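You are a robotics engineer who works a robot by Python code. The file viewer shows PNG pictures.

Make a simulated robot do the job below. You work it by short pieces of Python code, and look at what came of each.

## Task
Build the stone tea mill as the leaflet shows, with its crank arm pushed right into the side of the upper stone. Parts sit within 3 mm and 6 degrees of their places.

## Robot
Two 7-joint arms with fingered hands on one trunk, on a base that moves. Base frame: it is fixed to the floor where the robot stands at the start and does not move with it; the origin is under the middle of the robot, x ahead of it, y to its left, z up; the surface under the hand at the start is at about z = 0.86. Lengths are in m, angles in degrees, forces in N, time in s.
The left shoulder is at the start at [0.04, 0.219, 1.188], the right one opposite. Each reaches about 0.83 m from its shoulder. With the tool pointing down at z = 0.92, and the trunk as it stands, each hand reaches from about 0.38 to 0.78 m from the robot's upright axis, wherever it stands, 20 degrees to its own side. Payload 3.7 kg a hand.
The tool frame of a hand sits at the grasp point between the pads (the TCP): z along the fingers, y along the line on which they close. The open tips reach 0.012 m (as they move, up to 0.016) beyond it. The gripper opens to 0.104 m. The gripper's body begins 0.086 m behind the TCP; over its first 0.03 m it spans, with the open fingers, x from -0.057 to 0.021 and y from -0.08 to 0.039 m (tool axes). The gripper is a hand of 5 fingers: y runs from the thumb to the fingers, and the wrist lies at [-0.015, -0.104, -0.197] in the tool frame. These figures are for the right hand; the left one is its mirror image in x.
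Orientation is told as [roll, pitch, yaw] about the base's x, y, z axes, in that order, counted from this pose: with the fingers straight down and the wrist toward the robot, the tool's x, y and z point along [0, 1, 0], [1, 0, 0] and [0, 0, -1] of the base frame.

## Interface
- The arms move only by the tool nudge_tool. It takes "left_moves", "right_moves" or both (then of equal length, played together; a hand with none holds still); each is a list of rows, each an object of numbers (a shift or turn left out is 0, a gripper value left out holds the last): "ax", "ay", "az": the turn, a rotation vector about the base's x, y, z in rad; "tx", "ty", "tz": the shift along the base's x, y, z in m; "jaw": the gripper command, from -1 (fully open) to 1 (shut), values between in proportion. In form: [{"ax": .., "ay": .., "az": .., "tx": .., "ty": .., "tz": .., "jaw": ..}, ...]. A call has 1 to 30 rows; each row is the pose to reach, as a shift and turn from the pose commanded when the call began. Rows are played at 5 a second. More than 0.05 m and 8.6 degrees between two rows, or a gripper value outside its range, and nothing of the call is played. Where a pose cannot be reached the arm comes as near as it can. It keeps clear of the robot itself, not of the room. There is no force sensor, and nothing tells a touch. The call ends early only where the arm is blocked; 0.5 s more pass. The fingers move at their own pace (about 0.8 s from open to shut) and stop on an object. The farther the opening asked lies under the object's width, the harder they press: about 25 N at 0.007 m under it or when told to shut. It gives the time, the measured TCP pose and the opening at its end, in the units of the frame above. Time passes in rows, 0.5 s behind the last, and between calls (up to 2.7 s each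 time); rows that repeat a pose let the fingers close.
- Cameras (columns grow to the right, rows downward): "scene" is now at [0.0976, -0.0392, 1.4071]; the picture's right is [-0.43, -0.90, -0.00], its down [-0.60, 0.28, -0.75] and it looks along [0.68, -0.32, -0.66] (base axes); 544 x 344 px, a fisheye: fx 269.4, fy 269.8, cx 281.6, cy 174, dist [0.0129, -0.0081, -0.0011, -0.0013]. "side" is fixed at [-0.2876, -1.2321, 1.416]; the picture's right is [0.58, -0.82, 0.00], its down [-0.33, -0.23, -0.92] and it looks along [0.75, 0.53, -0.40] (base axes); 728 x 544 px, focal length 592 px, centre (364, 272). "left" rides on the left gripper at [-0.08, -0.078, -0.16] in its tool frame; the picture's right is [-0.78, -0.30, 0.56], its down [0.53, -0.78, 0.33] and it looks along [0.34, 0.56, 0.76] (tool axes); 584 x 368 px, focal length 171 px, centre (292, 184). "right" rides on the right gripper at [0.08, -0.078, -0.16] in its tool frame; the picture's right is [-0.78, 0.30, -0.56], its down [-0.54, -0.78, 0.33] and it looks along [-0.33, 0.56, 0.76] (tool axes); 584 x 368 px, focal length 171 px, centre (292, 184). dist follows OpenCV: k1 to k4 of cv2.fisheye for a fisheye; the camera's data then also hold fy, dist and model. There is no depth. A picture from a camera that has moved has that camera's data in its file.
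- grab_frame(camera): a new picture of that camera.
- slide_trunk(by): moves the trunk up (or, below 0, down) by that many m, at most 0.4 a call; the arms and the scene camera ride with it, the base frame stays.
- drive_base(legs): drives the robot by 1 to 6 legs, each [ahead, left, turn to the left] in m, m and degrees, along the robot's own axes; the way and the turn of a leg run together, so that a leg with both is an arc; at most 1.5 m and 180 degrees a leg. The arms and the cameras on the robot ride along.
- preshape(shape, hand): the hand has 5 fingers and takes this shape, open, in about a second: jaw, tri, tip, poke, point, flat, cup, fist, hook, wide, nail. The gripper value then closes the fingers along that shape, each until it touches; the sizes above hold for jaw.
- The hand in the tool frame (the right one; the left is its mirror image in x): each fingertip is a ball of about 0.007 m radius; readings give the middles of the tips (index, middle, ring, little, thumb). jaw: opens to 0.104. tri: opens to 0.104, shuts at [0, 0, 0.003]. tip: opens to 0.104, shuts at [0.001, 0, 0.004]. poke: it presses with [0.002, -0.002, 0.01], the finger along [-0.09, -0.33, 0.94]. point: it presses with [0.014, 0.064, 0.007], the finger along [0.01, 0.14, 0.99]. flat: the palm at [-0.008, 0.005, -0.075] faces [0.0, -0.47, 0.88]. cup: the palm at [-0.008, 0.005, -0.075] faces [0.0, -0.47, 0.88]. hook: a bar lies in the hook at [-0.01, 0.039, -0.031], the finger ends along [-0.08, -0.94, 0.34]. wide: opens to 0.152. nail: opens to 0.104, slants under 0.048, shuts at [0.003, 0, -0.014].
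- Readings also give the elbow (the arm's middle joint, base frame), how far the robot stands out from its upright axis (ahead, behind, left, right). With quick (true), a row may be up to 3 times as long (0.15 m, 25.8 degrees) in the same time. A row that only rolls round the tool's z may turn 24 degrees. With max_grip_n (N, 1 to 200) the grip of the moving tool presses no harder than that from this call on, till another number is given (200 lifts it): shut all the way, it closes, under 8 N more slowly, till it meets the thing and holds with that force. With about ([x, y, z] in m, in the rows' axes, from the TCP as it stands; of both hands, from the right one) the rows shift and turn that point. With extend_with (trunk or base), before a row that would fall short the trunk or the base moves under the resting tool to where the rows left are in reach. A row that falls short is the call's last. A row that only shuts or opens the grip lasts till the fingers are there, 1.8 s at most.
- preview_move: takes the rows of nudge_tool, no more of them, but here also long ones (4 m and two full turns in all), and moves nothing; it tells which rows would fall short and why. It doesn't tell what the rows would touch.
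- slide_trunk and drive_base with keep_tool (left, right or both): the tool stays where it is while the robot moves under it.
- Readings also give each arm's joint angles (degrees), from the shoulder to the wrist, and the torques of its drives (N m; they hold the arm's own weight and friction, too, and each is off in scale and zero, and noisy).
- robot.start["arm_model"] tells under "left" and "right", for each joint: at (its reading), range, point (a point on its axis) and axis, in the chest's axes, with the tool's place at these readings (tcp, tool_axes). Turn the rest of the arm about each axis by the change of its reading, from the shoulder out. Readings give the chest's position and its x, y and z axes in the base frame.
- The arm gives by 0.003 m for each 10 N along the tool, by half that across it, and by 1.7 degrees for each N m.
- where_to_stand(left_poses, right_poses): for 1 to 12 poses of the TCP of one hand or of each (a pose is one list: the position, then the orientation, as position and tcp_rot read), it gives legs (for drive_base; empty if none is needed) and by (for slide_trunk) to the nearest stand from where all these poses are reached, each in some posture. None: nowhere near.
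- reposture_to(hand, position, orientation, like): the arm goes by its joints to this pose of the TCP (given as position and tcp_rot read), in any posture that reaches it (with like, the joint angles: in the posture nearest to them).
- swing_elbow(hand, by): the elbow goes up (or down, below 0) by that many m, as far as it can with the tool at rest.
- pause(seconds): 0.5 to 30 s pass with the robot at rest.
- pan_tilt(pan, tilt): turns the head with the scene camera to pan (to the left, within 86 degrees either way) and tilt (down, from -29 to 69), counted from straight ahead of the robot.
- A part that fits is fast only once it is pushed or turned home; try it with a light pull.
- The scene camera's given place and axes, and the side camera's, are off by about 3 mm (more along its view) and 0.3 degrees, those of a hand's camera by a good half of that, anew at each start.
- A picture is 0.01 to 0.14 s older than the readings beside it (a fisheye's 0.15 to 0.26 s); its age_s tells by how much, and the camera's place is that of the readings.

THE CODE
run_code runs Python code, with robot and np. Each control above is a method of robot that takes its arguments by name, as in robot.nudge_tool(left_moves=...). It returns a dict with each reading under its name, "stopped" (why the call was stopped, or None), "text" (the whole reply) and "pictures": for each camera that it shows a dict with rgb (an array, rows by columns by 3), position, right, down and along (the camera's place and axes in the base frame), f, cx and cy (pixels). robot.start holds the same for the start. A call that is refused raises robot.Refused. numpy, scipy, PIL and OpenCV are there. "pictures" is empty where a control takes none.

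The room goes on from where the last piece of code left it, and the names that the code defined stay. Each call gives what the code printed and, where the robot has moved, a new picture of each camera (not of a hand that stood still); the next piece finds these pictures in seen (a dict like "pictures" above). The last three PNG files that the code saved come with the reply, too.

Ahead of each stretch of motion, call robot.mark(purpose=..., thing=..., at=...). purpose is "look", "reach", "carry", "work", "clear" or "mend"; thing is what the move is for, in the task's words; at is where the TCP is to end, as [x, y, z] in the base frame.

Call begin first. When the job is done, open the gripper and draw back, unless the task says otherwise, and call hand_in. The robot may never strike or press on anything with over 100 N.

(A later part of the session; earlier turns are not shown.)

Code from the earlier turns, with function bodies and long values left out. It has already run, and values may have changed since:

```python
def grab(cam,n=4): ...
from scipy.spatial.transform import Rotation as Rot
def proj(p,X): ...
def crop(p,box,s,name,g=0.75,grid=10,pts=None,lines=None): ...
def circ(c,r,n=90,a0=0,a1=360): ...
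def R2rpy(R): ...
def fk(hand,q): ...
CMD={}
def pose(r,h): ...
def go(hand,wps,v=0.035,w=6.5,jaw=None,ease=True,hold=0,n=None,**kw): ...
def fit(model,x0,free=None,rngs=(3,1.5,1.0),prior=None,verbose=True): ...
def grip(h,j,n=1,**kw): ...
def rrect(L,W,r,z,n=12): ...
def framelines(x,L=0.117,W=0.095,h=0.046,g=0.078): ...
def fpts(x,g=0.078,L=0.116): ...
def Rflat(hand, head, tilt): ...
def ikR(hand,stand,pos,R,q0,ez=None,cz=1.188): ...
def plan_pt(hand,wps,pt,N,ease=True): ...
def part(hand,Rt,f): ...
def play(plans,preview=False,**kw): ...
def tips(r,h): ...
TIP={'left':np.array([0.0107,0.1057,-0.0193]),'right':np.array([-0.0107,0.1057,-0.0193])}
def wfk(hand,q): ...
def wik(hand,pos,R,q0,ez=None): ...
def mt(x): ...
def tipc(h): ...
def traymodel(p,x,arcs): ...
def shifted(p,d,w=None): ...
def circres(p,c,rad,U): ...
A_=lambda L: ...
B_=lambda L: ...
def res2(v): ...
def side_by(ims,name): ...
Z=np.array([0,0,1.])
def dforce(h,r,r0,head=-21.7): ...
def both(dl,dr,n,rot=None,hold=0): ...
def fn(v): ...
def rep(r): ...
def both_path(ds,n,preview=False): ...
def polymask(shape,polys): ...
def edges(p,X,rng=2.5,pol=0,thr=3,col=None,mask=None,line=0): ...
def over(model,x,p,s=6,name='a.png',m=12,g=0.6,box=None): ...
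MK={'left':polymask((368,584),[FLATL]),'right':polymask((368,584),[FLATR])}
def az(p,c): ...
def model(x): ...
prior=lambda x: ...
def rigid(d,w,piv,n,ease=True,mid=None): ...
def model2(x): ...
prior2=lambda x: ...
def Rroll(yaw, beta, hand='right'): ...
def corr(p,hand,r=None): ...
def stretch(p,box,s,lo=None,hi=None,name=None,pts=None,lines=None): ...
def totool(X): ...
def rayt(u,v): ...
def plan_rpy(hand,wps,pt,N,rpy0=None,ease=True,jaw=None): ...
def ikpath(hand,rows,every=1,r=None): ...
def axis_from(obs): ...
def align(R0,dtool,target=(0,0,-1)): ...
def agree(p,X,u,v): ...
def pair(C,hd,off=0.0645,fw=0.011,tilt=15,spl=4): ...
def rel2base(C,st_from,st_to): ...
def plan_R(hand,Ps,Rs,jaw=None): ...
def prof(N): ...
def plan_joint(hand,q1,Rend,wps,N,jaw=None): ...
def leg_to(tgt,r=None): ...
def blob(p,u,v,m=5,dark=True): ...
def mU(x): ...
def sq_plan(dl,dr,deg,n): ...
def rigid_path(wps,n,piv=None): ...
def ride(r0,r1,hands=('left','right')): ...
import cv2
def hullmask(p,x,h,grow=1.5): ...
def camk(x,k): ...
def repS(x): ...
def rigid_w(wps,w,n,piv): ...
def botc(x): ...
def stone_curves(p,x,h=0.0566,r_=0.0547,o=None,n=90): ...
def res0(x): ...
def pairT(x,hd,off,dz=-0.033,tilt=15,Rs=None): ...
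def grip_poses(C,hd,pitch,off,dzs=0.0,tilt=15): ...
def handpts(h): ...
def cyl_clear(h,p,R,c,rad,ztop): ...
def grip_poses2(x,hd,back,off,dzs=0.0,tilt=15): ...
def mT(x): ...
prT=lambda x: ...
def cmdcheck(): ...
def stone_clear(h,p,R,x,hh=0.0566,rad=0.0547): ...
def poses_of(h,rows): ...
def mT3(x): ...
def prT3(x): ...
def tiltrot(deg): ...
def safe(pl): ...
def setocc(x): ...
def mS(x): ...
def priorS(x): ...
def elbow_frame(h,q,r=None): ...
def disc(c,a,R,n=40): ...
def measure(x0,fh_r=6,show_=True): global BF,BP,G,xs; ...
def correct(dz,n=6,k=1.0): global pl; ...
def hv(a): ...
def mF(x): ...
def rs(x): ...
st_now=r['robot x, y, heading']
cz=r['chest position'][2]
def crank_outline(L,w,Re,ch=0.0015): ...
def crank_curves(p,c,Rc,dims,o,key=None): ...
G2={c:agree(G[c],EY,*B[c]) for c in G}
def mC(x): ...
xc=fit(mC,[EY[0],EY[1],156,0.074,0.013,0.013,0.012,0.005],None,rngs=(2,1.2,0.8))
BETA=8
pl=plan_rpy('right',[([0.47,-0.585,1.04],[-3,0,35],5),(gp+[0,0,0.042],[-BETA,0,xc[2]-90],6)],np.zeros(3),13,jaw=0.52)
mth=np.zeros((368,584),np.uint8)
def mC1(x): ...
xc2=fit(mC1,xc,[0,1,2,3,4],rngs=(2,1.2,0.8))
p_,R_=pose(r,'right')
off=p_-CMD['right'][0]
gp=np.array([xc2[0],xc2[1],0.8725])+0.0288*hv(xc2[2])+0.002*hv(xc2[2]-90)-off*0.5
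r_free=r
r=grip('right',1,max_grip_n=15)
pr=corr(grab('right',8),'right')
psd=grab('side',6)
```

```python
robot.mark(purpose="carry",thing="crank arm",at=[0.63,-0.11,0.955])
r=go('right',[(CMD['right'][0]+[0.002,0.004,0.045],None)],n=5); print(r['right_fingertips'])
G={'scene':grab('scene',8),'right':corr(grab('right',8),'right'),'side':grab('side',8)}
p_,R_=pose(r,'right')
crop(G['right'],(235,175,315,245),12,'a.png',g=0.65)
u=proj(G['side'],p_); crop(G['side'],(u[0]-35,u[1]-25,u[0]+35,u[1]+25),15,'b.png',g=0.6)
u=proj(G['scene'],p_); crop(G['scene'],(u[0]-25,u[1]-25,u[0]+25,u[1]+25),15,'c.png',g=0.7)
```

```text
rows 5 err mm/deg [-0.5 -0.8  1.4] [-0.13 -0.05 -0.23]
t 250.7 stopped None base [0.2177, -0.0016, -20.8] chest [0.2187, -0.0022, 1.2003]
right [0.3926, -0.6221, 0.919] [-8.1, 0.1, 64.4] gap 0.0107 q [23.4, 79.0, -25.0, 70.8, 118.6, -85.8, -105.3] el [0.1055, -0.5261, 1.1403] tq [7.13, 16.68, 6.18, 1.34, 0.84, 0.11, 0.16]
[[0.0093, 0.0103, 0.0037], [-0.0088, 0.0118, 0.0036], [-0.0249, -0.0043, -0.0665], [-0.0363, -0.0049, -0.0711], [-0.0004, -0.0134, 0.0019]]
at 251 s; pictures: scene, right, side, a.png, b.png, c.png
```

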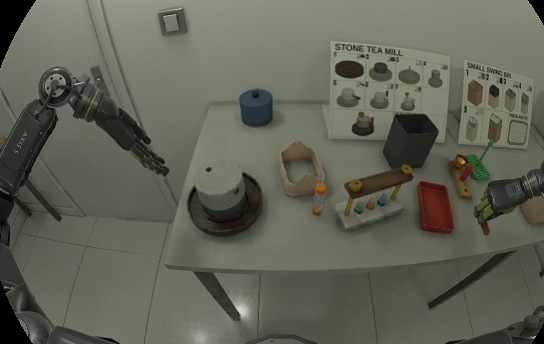

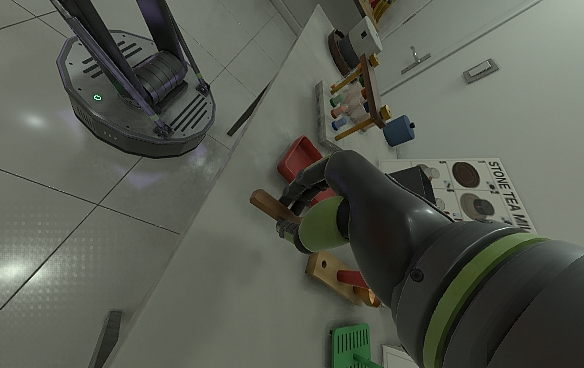

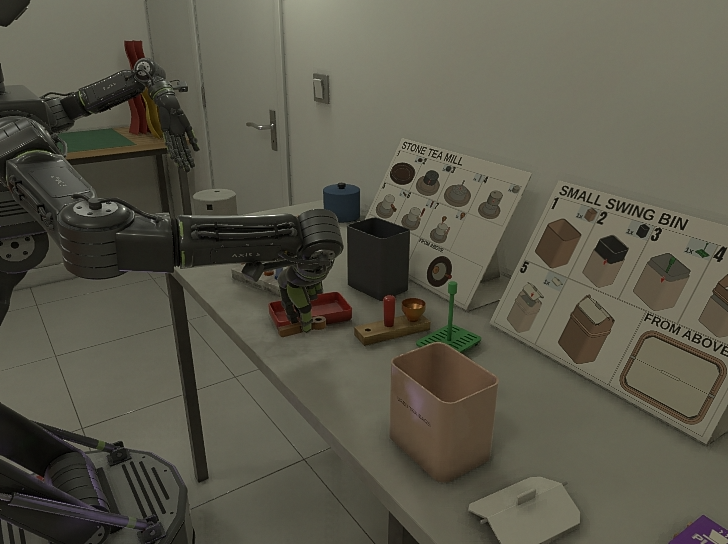

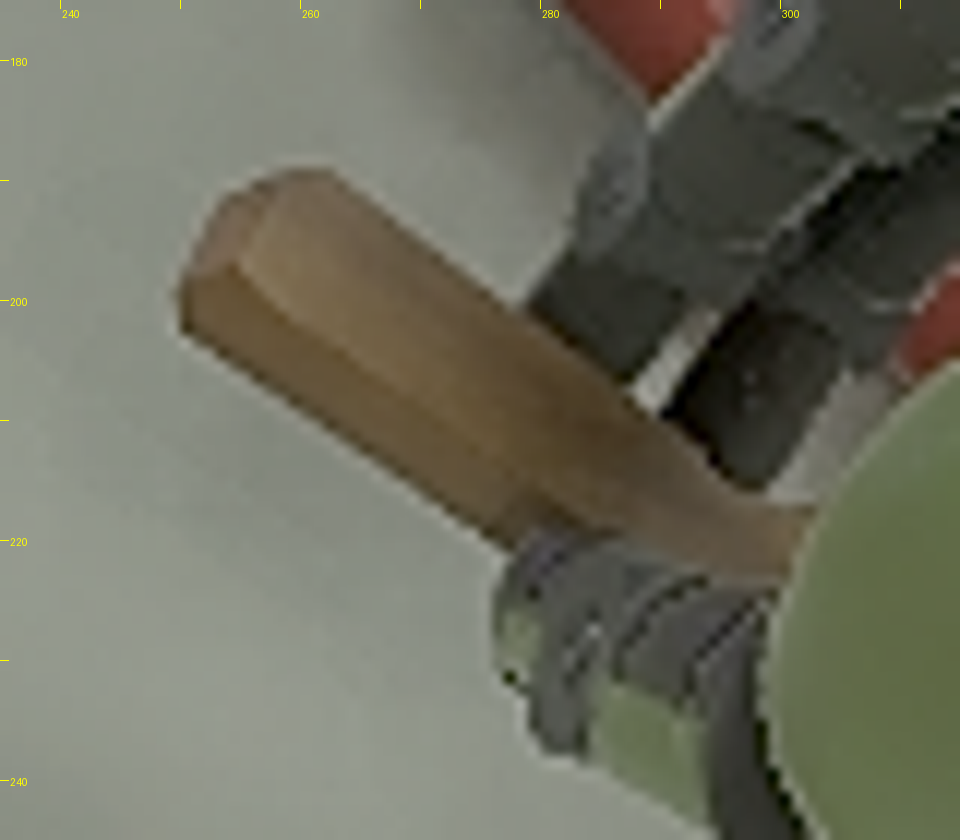

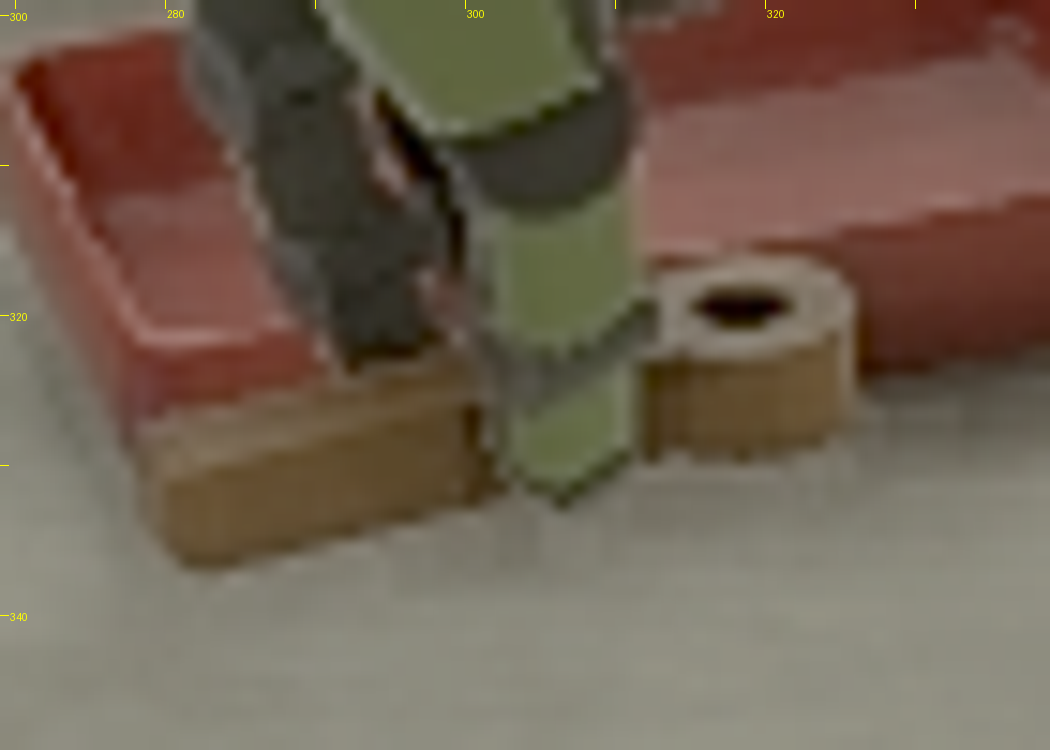

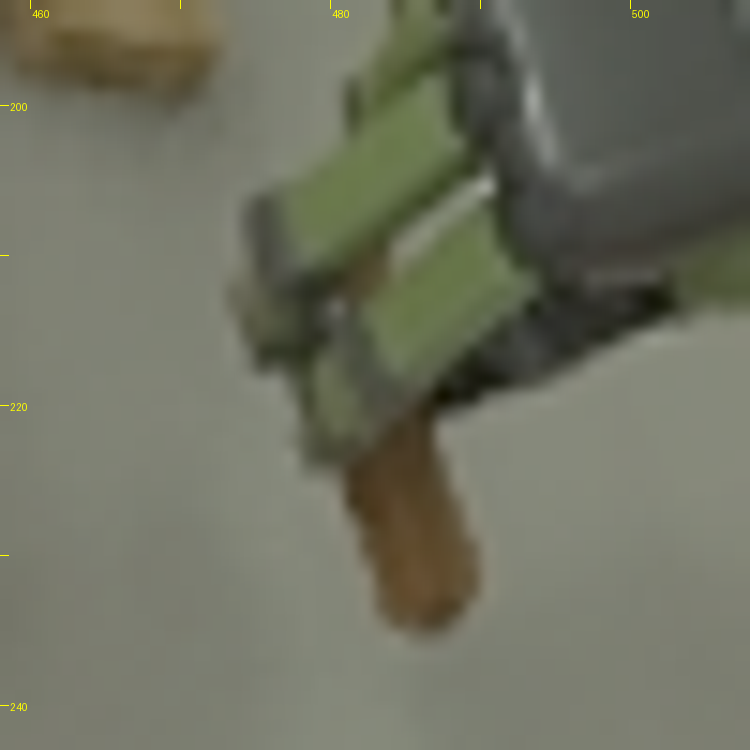

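```python
def polym(shape,polys):
    m=np.zeros(shape,np.uint8)
    for P_ in polys: cv2.fillPoly(m,[np.array(P_,np.int32)],1)
    return m
MC={'right':polym((368,584),[[(276,216),(300,216),(302,210),(330,200),(330,260),(270,260)]]),
    'side':polym((544,728),[[(299,300),(314,300),(314,345),(299,345)]]),
    'scene':polym((344,544),[[(460,190),(520,190),(520,222),(486,223),(480,227),(460,227)]])}
dEY=np.r_[xc2[:2]-xc[:2],0]
SH={c:G2[c]['position']-G[c]['position']+dEY for c in ('side',)}; SH['scene']=np.zeros(3); SH['right']=np.zeros(3); print(SH)
DIM=np.array([0.073,0.0134,0.0132,0.0126,0.0054])
def cr_pose(x,p_,R_): return p_+R_@x[:3], R_@Rot.from_euler('zyx',x[3:6],degrees=True).as_matrix()@np.diag([1,-1,-1.])
def mH(x):
    c,Rc=cr_pose(x,p_,R_); out=[]
    for k,cam in enumerate(('right','side','scene')):
        p=G[cam] if k==0 else shifted(G[cam],SH[cam]+x[3+3*k:6+3*k])
        out+=crank_curves(p,c,Rc,DIM,dict(thr=3,mask=MC[cam]),cam)
    return out
prH=lambda x:np.r_[x[6:9]/0.001,x[9:12]/0.003]*0.7
VIS={}; xh=np.r_[-0.0285,-0.001,0.0075,0,8,0,np.zeros(6)]
for roll in (10,-10):
    x0=xh.copy(); x0[5]=roll; VIS={}
    x1=fit(mH,x0,None,rngs=(2.5,1.5,1),prior=prH); VIS={}; x1=fit(mH,x1,None,rngs=(1.5,1),prior=prH)
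    c,Rc=cr_pose(x1,p_,R_); print(' eye',c,'axis',Rc[:,0],'up',Rc[:,2])
xh=x1
side_by([over(mH,xh,G['right'],9,None,m=4),over(mH,xh,G['side'],12,None,m=4)],'a.png')
```

```text
{'side': array([ 0.0001, -0.0025,  0.0004]), 'scene': array([0., 0., 0.]), 'right': array([0., 0., 0.])}
fit [-0.0298 -0.0009  0.0085  1.1248  7.863   1.3685  0.0021  0.0001  0.0003  0.0015  0.      0.    ] n 199 mad px 0.16 sd [0.0002 0.0004 0.0006 0.2914 0.1965 0.4431 0.0004 0.0003 0.0004 0.0004 0.0009 0.0008]
fit [-0.0298 -0.0009  0.0085  1.1387  7.8487  1.3688  0.0021  0.0001  0.0003  0.0015  0.      0.0001] n 199 mad px 0.15 sd [0.0002 0.0004 0.0006 0.2889 0.1928 0.4434 0.0004 0.0004 0.0004 0.0004 0.0009 0.0008]
 eye [ 0.4199 -0.6362  0.9148] axis [-0.8916  0.4528 -0.0049] up [0.0071 0.0248 0.9997]
fit [-0.0298 -0.001   0.0084  1.1651  7.8611  1.1592  0.0021  0.0001  0.0003  0.0014 -0.      0.0001] n 196 mad px 0.15 sd [0.0002 0.0004 0.0006 0.3011 0.1985 0.4531 0.0004 0.0004 0.0004 0.0004 0.0009 0.0008]
fit [-0.0298 -0.0009  0.0085  1.139   7.8486  1.3684  0.0021  0.0001  0.0003  0.0015  0.      0.0001] n 199 mad px 0.15 sd [0.0002 0.0004 0.0006 0.2889 0.1928 0.4434 0.0004 0.0004 0.0004 0.0004 0.0009 0.0008]
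 eye [ 0.4199 -0.6362  0.9148] axis [-0.8916  0.4528 -0.0049] up [0.0071 0.0248 0.9997]
at 251 s; pictures: a.png
```

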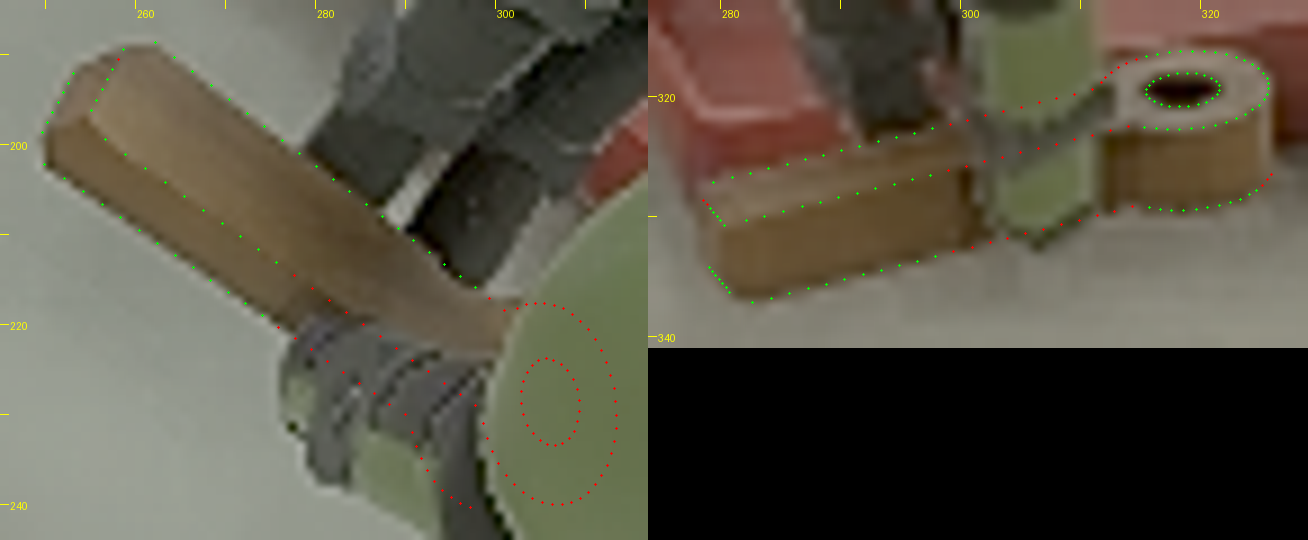

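```python
def ell(p,c0,R_e,Rh,a0,a1,mask=None,x0=(0,0,0)):
    a=np.radians(az(p,c0)); t=np.array([-np.sin(a),np.cos(a),0])
    def m(x):
        Rm=Rot.from_rotvec(t*x[2]).as_matrix(); q=shifted(p,p['right']*x[0]+p['down']*x[1])
        return [(q,circ([0,0,0],x[3],60,a0,a1)@Rm.T+c0,dict(thr=3,mask=mask)),(q,circ([0,0,0],x[4],30,0,350)@Rm.T+c0,dict(thr=3))]
    x=fit(m,[0,0,0,R_e,Rh],None,rngs=(1.5,1,0.8)); print('tilt toward camera deg',np.degrees(x[2]))
ell(G2['side'],np.array([xc[0],xc[1],0.8745]),0.0127,0.0054,-150,110)
c,Rc=cr_pose(xh,p_,R_); ell(shifted(G['side'],SH['side']+xh[6:9]),c+Rc[:,2]*0.0066,0.0127,0.0054,-120,100)
print('model tilt toward camera',np.degrees(Rc[:,2]@hv(az(G['side'],c))))
G['left']=grab('left',8)
crop(G['scene'],(185,150,255,215),13,'a.png',g=0.7); crop(G['side'],(185,180,245,225),15,'b.png',g=0.6); crop(G['right'],(335,5,395,65),13,'c.png',g=0.6)
```

```text
fit [0.0004 0.0004 0.0148 0.0131 0.0054] n 88 mad px 0.10 sd [0.0001 0.0001 0.0147 0.0002 0.0001]
tilt toward camera deg 0.8456162599862803
fit [ 0.0001  0.0002 -0.0538  0.0131  0.0058] n 89 mad px 0.10 sd [0.0001 0.0001 0.0128 0.0002 0.0001]
tilt toward camera deg -3.0847453178342916
model tilt toward camera -1.2240422985349315
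at 251 s; pictures: a.png, b.png, c.png
```

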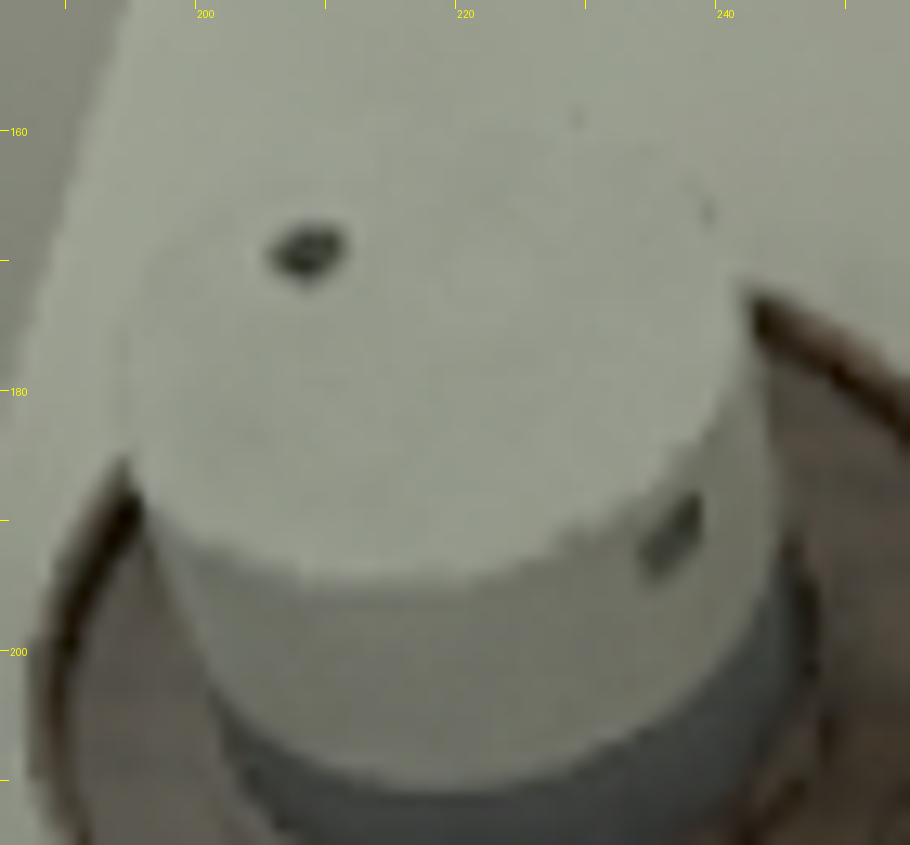

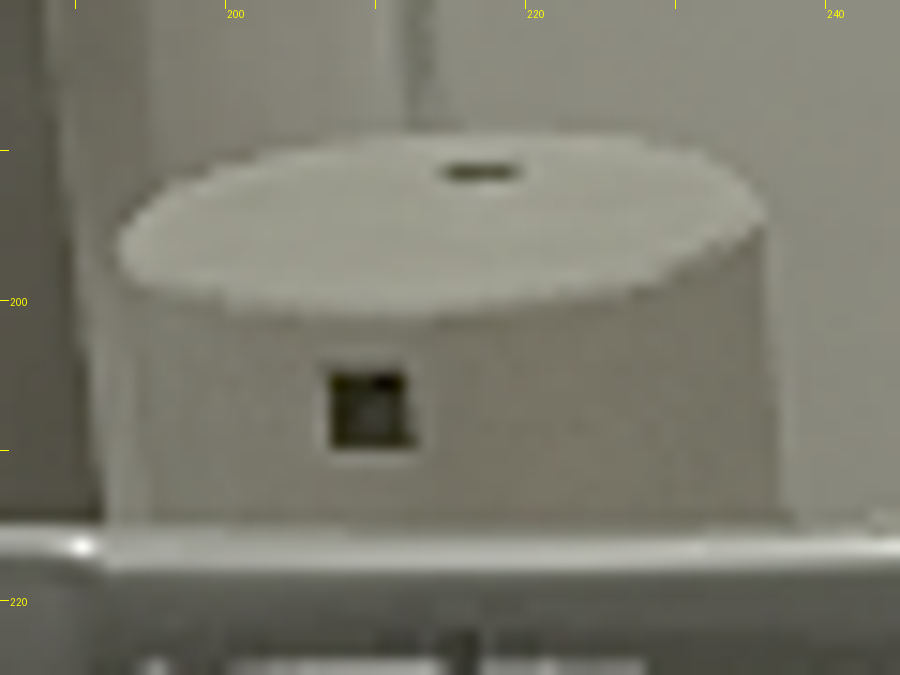

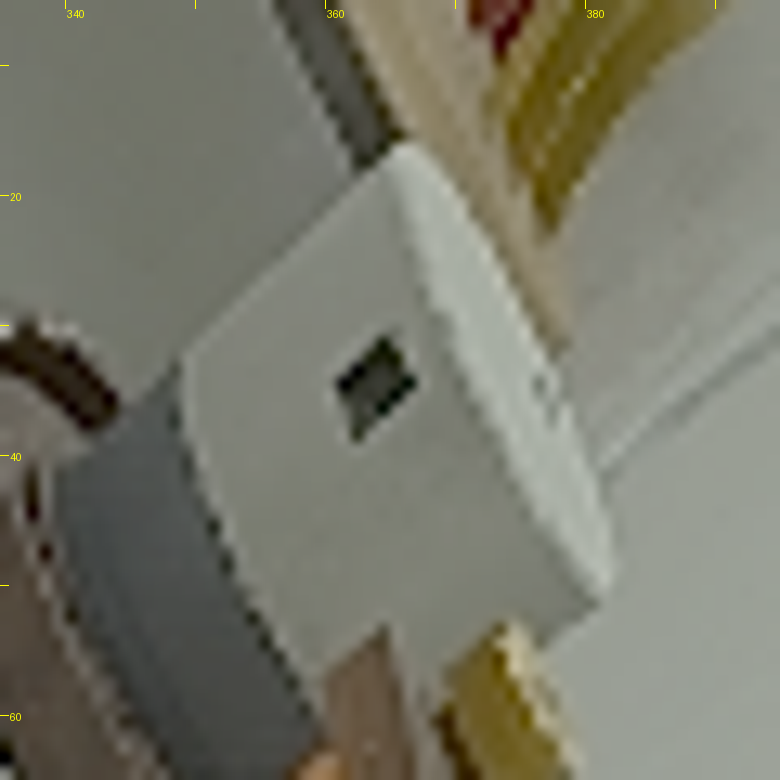

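```python
xh[5]=3.0
def socket_curves(p,c,th,dz,w,h,o,r_=0.0547):
    n=hv(th); t=hv(th+90); out=[]; s=np.linspace(-0.8,0.8,9)
    def P_(a,b): a=np.asarray(a)*np.ones(9); b=np.asarray(b)*np.ones(9); return c+np.outer(np.sqrt(r_**2-a**2),n)+np.outer(a,t)+np.outer(b-dz,Z)
    for sg in (-1,1): out+=[(p,P_(s*w/2,sg*h/2),o),(p,P_(sg*w/2,s*h/2),o)]
    return out
MX={'scene':None,'left':MK['left'],'side':polym((544,728),[[(150,213),(300,213),(300,300),(150,300)]]),'right':polym((368,584),[[(358,52),(400,50),(400,90),(358,90)]])}
cams4=('scene','left','side','right')
BF4={'scene':blob(G['scene'],208.7,169.4,5),'left':blob(G['left'],297,158.5,5),'side':blob(G['side'],217,191.5,4)}
def cam4(x,k): return shifted(G[cams4[k]],np.zeros(3),x[9+3*k:12+3*k])
def mK(x):
    out=[]
    for k,c in enumerate(cams4):
        p=cam4(x,k); o=dict(thr=2.5,mask=MX[c]); out+=stone_curves(p,[x[0],x[1],x[2],0,0],0.0566,0.0547,o,90)
        if c!='left': out+=socket_curves(p,x[:3],x[3],x[4],x[5],x[6],dict(thr=5))
    return out
def prK(x):
    fh=x[:3]+x[7]*hv(x[8])
    return np.concatenate([x[9:21]/0.005]+[3*(proj(cam4(x,k),fh)-BF4[c]) for k,c in enumerate(cams4) if c in BF4])
xk=fit(mK,np.r_[0.716,-0.039,0.974,217,0.0215,0.015,0.015,0.0277,37,np.zeros(12)],None,rngs=(3,2,1.2,0.8),prior=prK)
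side_by([over(mK,xk,G[c],9,None,m=4) for c in ('scene','side','right')],'a.png')
```

```text
fit [  0.7149  -0.0388   0.9742 214.2917   0.0179   0.0142   0.0139   0.0273  34.178    0.0014   0.0082   0.0077  -0.0027  -0.       0.0004  -0.0015
   0.0019  -0.0007   0.0002   0.0006   0.0077] n 553 mad px 0.19 sd [0.0004 0.0007 0.0006 0.1706 0.0001 0.0002 0.0002 0.0003 0.4016 0.0019 0.0009 0.0027 0.0024 0.0012 0.0013 0.0013 0.0015 0.0007 0.0009 0.0011 0.0008]
at 251 s; pictures: a.png
```

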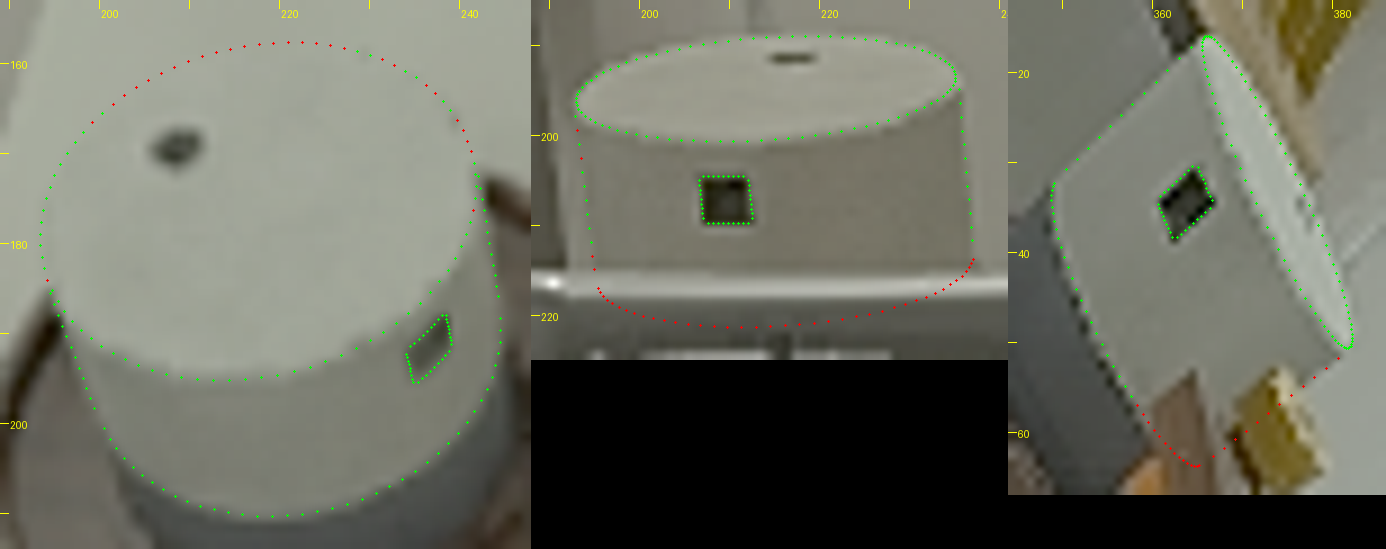

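```python
SC=xk[:3].copy(); TH=xk[3]; SK=SC+0.0545*hv(TH)-[0,0,xk[4]]
Rloc=Rot.from_euler('zyx',xh[3:6],degrees=True).as_matrix()@np.diag([1,-1,-1.]); CT=xh[:3]+Rloc[:,0]*DIM[0]; print('tip in tool',CT)
Rins=Rot.from_euler('z',TH-180,degrees=True).as_matrix()@Rloc.T; ains=np.array(R2rpy(Rins)); print(ains)
plR=plan_rpy('right',[([0.39,-0.56,1.03],[-8,0,52],4),([0.46,-0.40,1.075],[-8,0,12],5),([0.56,-0.20,1.06],[-8,ains[1]*0.7,-35],5.5),(SK+0.05*hv(TH)+[0,0,0.04],ains+[0,0,3],3.5),(SK+0.035*hv(TH),ains,2.5)],CT,24)
ikpath('right',plR[0],3)
ps_=poses_of('right',plR[0]); print([ (p+R@CT).round(3).tolist() for p,R in ps_[::2]])
def steady(off,tilt=10):
    Pp=pair(np.r_[SC[:2],0.948],TH-270,off,tilt=tilt); return Pp['left']
Ls_=steady(0.074); t0=tipc('left')
plL=plan_pt('left',[((t0+Ls_[2])/2+[0.012,0.022,0.012],part('left',Ls_[1],0.6),1),(Ls_[2]+0.012*hv(TH-180)+Z*0.03,part('left',Ls_[1],0.95),0.8),(Ls_[2],Ls_[1],0.6)],TIP['left'],24)
ikpath('left',plL[0],6); xst=np.r_[SC,0,0]
print(np.round([stone_clear('left',p,R,xst,0.1) for p,R in poses_of('left',plL[0])],3))
safe({'left':plL,'right':plR})
```

```text
tip in tool [ 0.0425  0.001  -0.0014]
[ -7.8592  -2.9719 -54.1592]
right N 24 max step 0.043 8.6
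0 [ 0.396 -0.621  0.933] [-8.  0. 64.] [  26.   78.  -25.   70.  118.  -88. -104.] 0.0 el [ 0.112 -0.524  1.146] cam [ 0.27  -0.647  1.081]
3 [ 0.415 -0.599  1.016] [-8. -0. 56.] [ 30.  84. -22.  81. 120. -86. -86.] 0.0 el [ 0.099 -0.525  1.178] cam [ 0.287 -0.608  1.163]
6 [ 0.438 -0.549  1.058] [-8.  0. 40.] [ 29.  94. -23.  98. 122. -69. -61.] 0.0 el [ 0.073 -0.517  1.224] cam [ 0.313 -0.522  1.205]
9 [ 0.463 -0.457  1.079] [-8.  0. 16.] [ 17. 101.  -8. 124. 100. -55.  -7.] 0.0 el [ 0.069 -0.51   1.261] cam [ 0.36  -0.381  1.226]
12 [ 0.492 -0.358  1.077] [-8. -1. -9.] [-16. 128.  23. 140.  75. -49.  66.] 0.0 el [ 0.161 -0.472  1.391] cam [ 0.429 -0.246  1.223]
15 [ 0.528 -0.251  1.067] [ -8.  -2. -32.] [-63. 144.  78. 136.  73. -95. 106.] 0.0039 el [ 0.342 -0.462  1.32 ] cam [ 0.511 -0.121  1.211]
18 [ 0.579 -0.148  1.026] [ -8.  -3. -47.] [-63. 144.  71. 133.  72. -75. 120.] 0.0629 el [ 0.342 -0.463  1.318] cam [ 0.596 -0.017  1.169]
21 [ 0.604 -0.115  0.976] [ -8.  -3. -54.] [-63. 144.  63. 132.  67. -63. 127.] 0.0966 el [ 0.342 -0.464  1.315] cam [0.634 0.014 1.119]
23 [ 0.606 -0.113  0.961] [ -8.  -3. -54.] [-63. 144.  60. 131.  66. -61. 128.] 0.1025 el [ 0.342 -0.464  1.314] cam [0.638 0.016 1.104]
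[[0.358, -0.601, 0.929], [0.371, -0.587, 0.987], [0.389, -0.561, 1.029], [0.412, -0.516, 1.053], [0.438, -0.45, 1.07], [0.467, -0.384, 1.075], [0.499, -0.317, 1.072], [0.534, -0.248, 1.066], [0.569, -0.185, 1.056], [0.611, -0.12, 1.021], [0.633, -0.094, 0.986], [0.641, -0.089, 0.961]]
left max step 0.008 4.4
0 [0.756 0.024 1.12 ] [ 44.  75. 139.] [ 66.  64. -47. 101. -69.  79. -24.] 0.0 el [0.567 0.401 1.151] cam [0.838 0.176 1.211]
6 [0.757 0.009 1.104] [24. 76. 96.] [ 70.  53. -49.  85. -68.  94. -51.] 0.0 el [0.602 0.351 1.142] cam [0.884 0.115 1.207]
12 [ 0.76  -0.014  1.087] [ 7. 74. 59.] [ 75.  41. -54.  69. -72. 105. -74.] 0.0 el [0.631 0.29  1.148] cam [0.908 0.039 1.203]
18 [ 0.76  -0.043  1.066] [ 1. 72. 41.] [ 78.  32. -58.  58. -76. 108. -88.] 0.0 el [0.643 0.24  1.154] cam [ 0.91  -0.022  1.189]
23 [ 0.749 -0.046  1.042] [-0. 72. 38.] [ 75.  33. -58.  62. -77. 106. -89.] 0.0 el [0.64  0.244 1.139] cam [ 0.899 -0.03   1.166]
[0.059 0.057 0.055 0.053 0.052 0.05  0.048 0.047 0.045 0.044 0.042 0.039 0.035 0.032 0.029 0.027 0.025 0.024 0.022 0.019 0.017 0.015 0.013 0.012]
every row is in reach | mismatch 0.0015
at 251 s; pictures: scene, side
```

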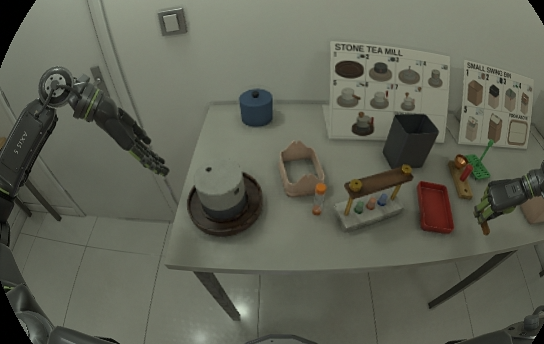

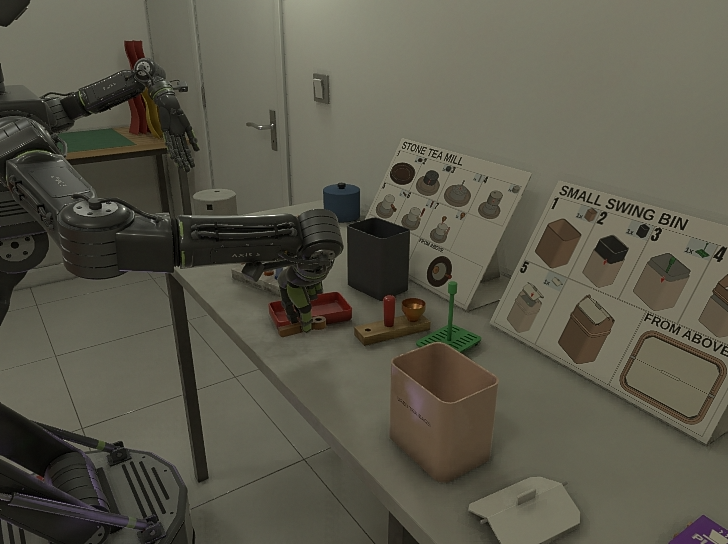

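```python
pe=SK+0.035*hv(TH)-Rins@CT
for ez in (None,1.15,1.2): print(ikR('right',st_now,pe,Rins,[86,3,-90,100,57,-105,122],ez,cz))
q1=ikR('right',st_now,pe,Rins,[86,3,-90,100,57,-105,122],1.18,cz)[0]; q0=np.array(r['right_joint angles'])
Rb=Rot.from_euler('z',st_now[2],degrees=True).as_matrix()
for s in np.linspace(0,1,7):
    p,R,_=fk('right',q0+(q1-q0)*s); print(round(s,2),(Rb@p+[st_now[0],st_now[1],cz]).round(3),np.round(R2rpy(Rb@R)))
plR=plan_rpy('right',[([0.42,-0.60,1.02],[-8,0,54],4),([0.56,-0.50,1.075],[-8,0,22],5),([0.66,-0.30,1.07],[-8,ains[1]*0.7,-18],5.5),(SK+0.04*hv(TH)+[0.008,-0.03,0.065],ains+[0,0,8],4.2),(SK+0.035*hv(TH),ains,3.2)],CT,26)
ikpath('right',plR[0],2)
ps_=poses_of('right',plR[0]); print([ (p+R@CT).round(3).tolist() for p,R in ps_[::2]])
plL=plan_pt('left',[((t0+Ls_[2])/2+[0.012,0.022,0.012],part('left',Ls_[1],0.6),1),(Ls_[2]+0.012*hv(TH-180)+Z*0.03,part('left',Ls_[1],0.95),0.8),(Ls_[2],Ls_[1],0.6)],TIP['left'],26)
safe({'left':plL,'right':plR})
```

```text
(array([  93.,   -3., -101.,   99.,   67., -112.,  131.]), np.float64(0.0), array([ 0.486, -0.294,  1.21 ]))
(array([  93.,   -3., -101.,   99.,   67., -112.,  131.]), np.float64(0.0001), array([ 0.485, -0.294,  1.21 ]))
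(array([  93.,   -3., -101.,   99.,   67., -112.,  131.]), np.float64(0.0), array([ 0.486, -0.294,  1.21 ]))
0.0 [ 0.392 -0.619  0.921] [-8.  0. 64.]
0.17 [ 0.432 -0.505  0.876] [20.  2. 51.]
0.33 [ 0.477 -0.394  0.876] [37. 19. 45.]
0.5 [ 0.516 -0.294  0.897] [36. 42. 33.]
0.67 [ 0.546 -0.21   0.918] [ 2. 52. -7.]
0.83 [ 0.574 -0.152  0.935] [-19.  29. -40.]
1.0 [ 0.609 -0.117  0.963] [ -7.  -4. -55.]
right N 26 max step 0.05 6.9
0 [ 0.398 -0.622  0.931] [-8.  0. 64.] [  26.   78.  -25.   70.  117.  -88. -104.] 0.0 el [ 0.115 -0.524  1.142] cam [ 0.272 -0.648  1.078]
2 [ 0.42  -0.623  0.982] [-8.  0. 60.] [ 37.  76. -25.  70. 113. -93. -94.] 0.0 el [ 0.13  -0.527  1.145] cam [ 0.294 -0.641  1.129]
4 [ 0.451 -0.626  1.022] [-8.  0. 54.] [ 48.  72. -26.  69. 107. -96. -84.] 0.0 el [ 0.157 -0.529  1.143] cam [ 0.323 -0.63   1.17 ]
6 [ 0.493 -0.613  1.05 ] [-8.  0. 45.] [ 55.  68. -28.  71. 101. -93. -69.] 0.0 el [ 0.18  -0.53   1.144] cam [ 0.366 -0.598  1.198]
8 [ 0.541 -0.577  1.072] [-8.  0. 33.] [ 59.  65. -30.  80.  93. -87. -48.] 0.0 el [ 0.2   -0.529  1.142] cam [ 0.42  -0.534  1.22 ]
10 [ 0.58  -0.533  1.08 ] [-8. -0. 20.] [ 60.  61. -33.  90.  82. -83. -24.] 0.0 el [ 0.222 -0.526  1.136] cam [ 0.471 -0.465  1.227]
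12 [ 0.614 -0.477  1.079] [-8. -1.  7.] [ 63.  54. -37.  99.  67. -84.   1.] 0.0 el [ 0.257 -0.516  1.127] cam [ 0.522 -0.386  1.225]
14 [ 0.641 -0.408  1.077] [-8. -1. -6.] [ 66.  44. -43. 106.  52. -93.  26.] 0.0 el [ 0.309 -0.495  1.119] cam [ 0.57  -0.298  1.222]
16 [ 0.645 -0.333  1.074] [ -8.  -2. -19.] [  68.   33.  -49.  111.   41. -107.   47.] 0.0 el [ 0.365 -0.459  1.113] cam [ 0.599 -0.21   1.218]
18 [ 0.63  -0.241  1.059] [ -8.  -3. -33.] [  87.   24.  -77.  113.   52. -112.   86.] 0.0 el [ 0.416 -0.428  1.193] cam [ 0.614 -0.11   1.203]
20 [ 0.615 -0.161  1.032] [ -8.  -3. -44.] [  98.    8.  -93.  108.   65. -112.  115.] 0.0 el [ 0.461 -0.354  1.244] cam [ 0.625 -0.029  1.176]
22 [ 0.609 -0.128  1.002] [ -8.  -3. -51.] [  97.    1.  -98.  103.   69. -112.  125.] 0.0 el [ 0.478 -0.314  1.239] cam [0.633 0.002 1.145]
24 [ 0.606 -0.114  0.968] [ -8.  -3. -54.] [  94.   -3. -101.   99.   68. -112.  131.] 0.0 el [ 0.485 -0.294  1.219] cam [0.637 0.015 1.112]
25 [ 0.606 -0.113  0.961] [ -8.  -3. -54.] [  93.   -4. -102.   99.   68. -111.  131.] 0.0 el [ 0.486 -0.293  1.214] cam [0.638 0.016 1.104]
[[0.36, -0.602, 0.927], [0.384, -0.602, 0.977], [0.417, -0.6, 1.018], [0.463, -0.583, 1.046], [0.519, -0.541, 1.068], [0.566, -0.493, 1.075], [0.609, -0.435, 1.074], [0.646, -0.366, 1.072], [0.66, -0.294, 1.07], [0.654, -0.206, 1.054], [0.646, -0.132, 1.028], [0.643, -0.102, 0.997], [0.641, -0.09, 0.964]]
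left max step 0.008 4.0
every row is in reach | mismatch 0.0015
at 251 s; pictures: scene, side
```

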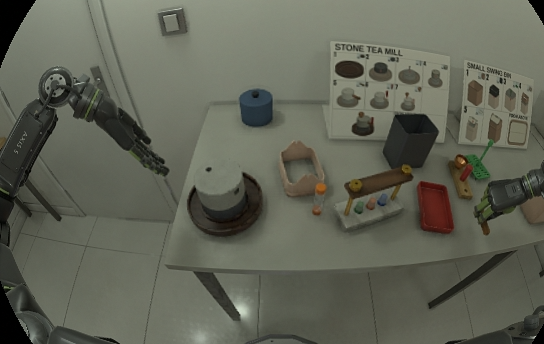

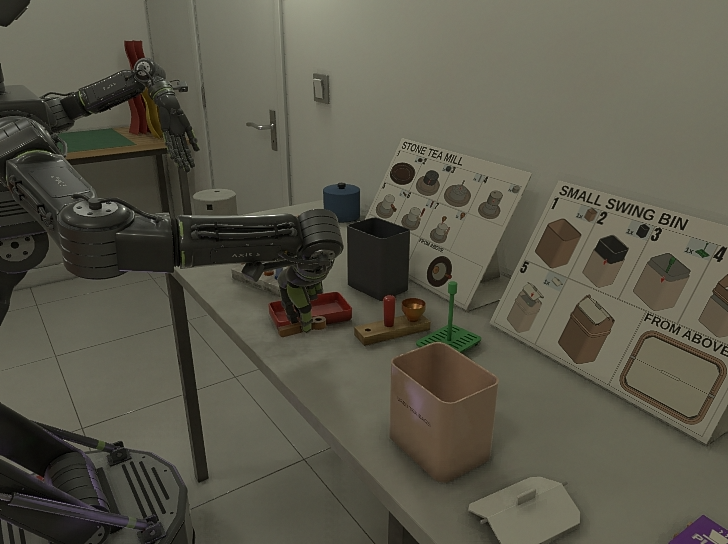

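```python
plR=plan_rpy('right',[([0.42,-0.60,1.02],[-8,0,54],3.6),([0.56,-0.50,1.075],[-8,0,22],5),([0.66,-0.30,1.07],[-8,ains[1]*0.7,-18],5.8),(SK+0.043*hv(TH)+[0.008,-0.03,0.065],ains+[0,0,8],4.8),(SK+0.038*hv(TH),ains,3.2)],CT,28)
plL=plan_pt('left',[((t0+Ls_[2])/2+[0.012,0.022,0.012],part('left',Ls_[1],0.6),1),(Ls_[2]+0.012*hv(TH-180)+Z*0.03,part('left',Ls_[1],0.95),0.8),(Ls_[2],Ls_[1],0.6)],TIP['left'],28)
robot.mark(purpose="carry",thing="crank arm",at=list(plR[1][0]))
if safe({'left':plL,'right':plR}):
    r=play({'left':plL,'right':plR}); r_free=r; print(r['right_fingertips'])
    G={'scene':grab('scene',6),'right':corr(grab('right',8),'right'),'side':grab('side',8),'left':grab('left',8)}
    crop(G['right'],(100,60,320,260),5.5,'a.png',g=0.6); crop(G['side'],(160,160,260,250),11,'b.png',g=0.6); crop(G['left'],(220,100,380,260),6,'c.png',g=0.6)
```

```text
right N 28 max step 0.041 6.1
left max step 0.007 3.7
every row is in reach | mismatch 0.0013
left err [1.1 2.4 0.7] [-0.04  0.35 -0.16]
right err [-2.6 -1.2  1.8] [-0.33  0.06  0.05]
t 257.1 stopped None base [0.2177, -0.0016, -20.8] chest [0.2215, -0.0, 1.2016]
left [0.7498, -0.0439, 1.0432] [0.6, 72.2, 38.7] gap 0.0003 q [77.8, 35.0, -64.5, 62.7, -71.8, 103.6, -89.4] el [0.6419, 0.2504, 1.152] tq [11.3, 1.95, 3.75, 1.0, 0.73, 0.03, -0.15]
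right [0.6008, -0.1159, 0.9625] [-8.1, -3.2, -54.1] gap 0.0103 q [91.0, -3.0, -99.5, 100.6, 65.9, -114.4, 131.2] el [0.4871, -0.3009, 1.206] tq [13.22, 2.36, 5.72, 0.37, -0.54, -0.59, 0.13]
[[0.0093, 0.0103, 0.0037], [-0.0088, 0.0118, 0.0036], [-0.0249, -0.0043, -0.0665], [-0.0363, -0.0049, -0.0711], [0.0015, -0.0135, 0.0025]]
at 257 s; pictures: scene, right, left, side, a.png, b.png, c.png
```

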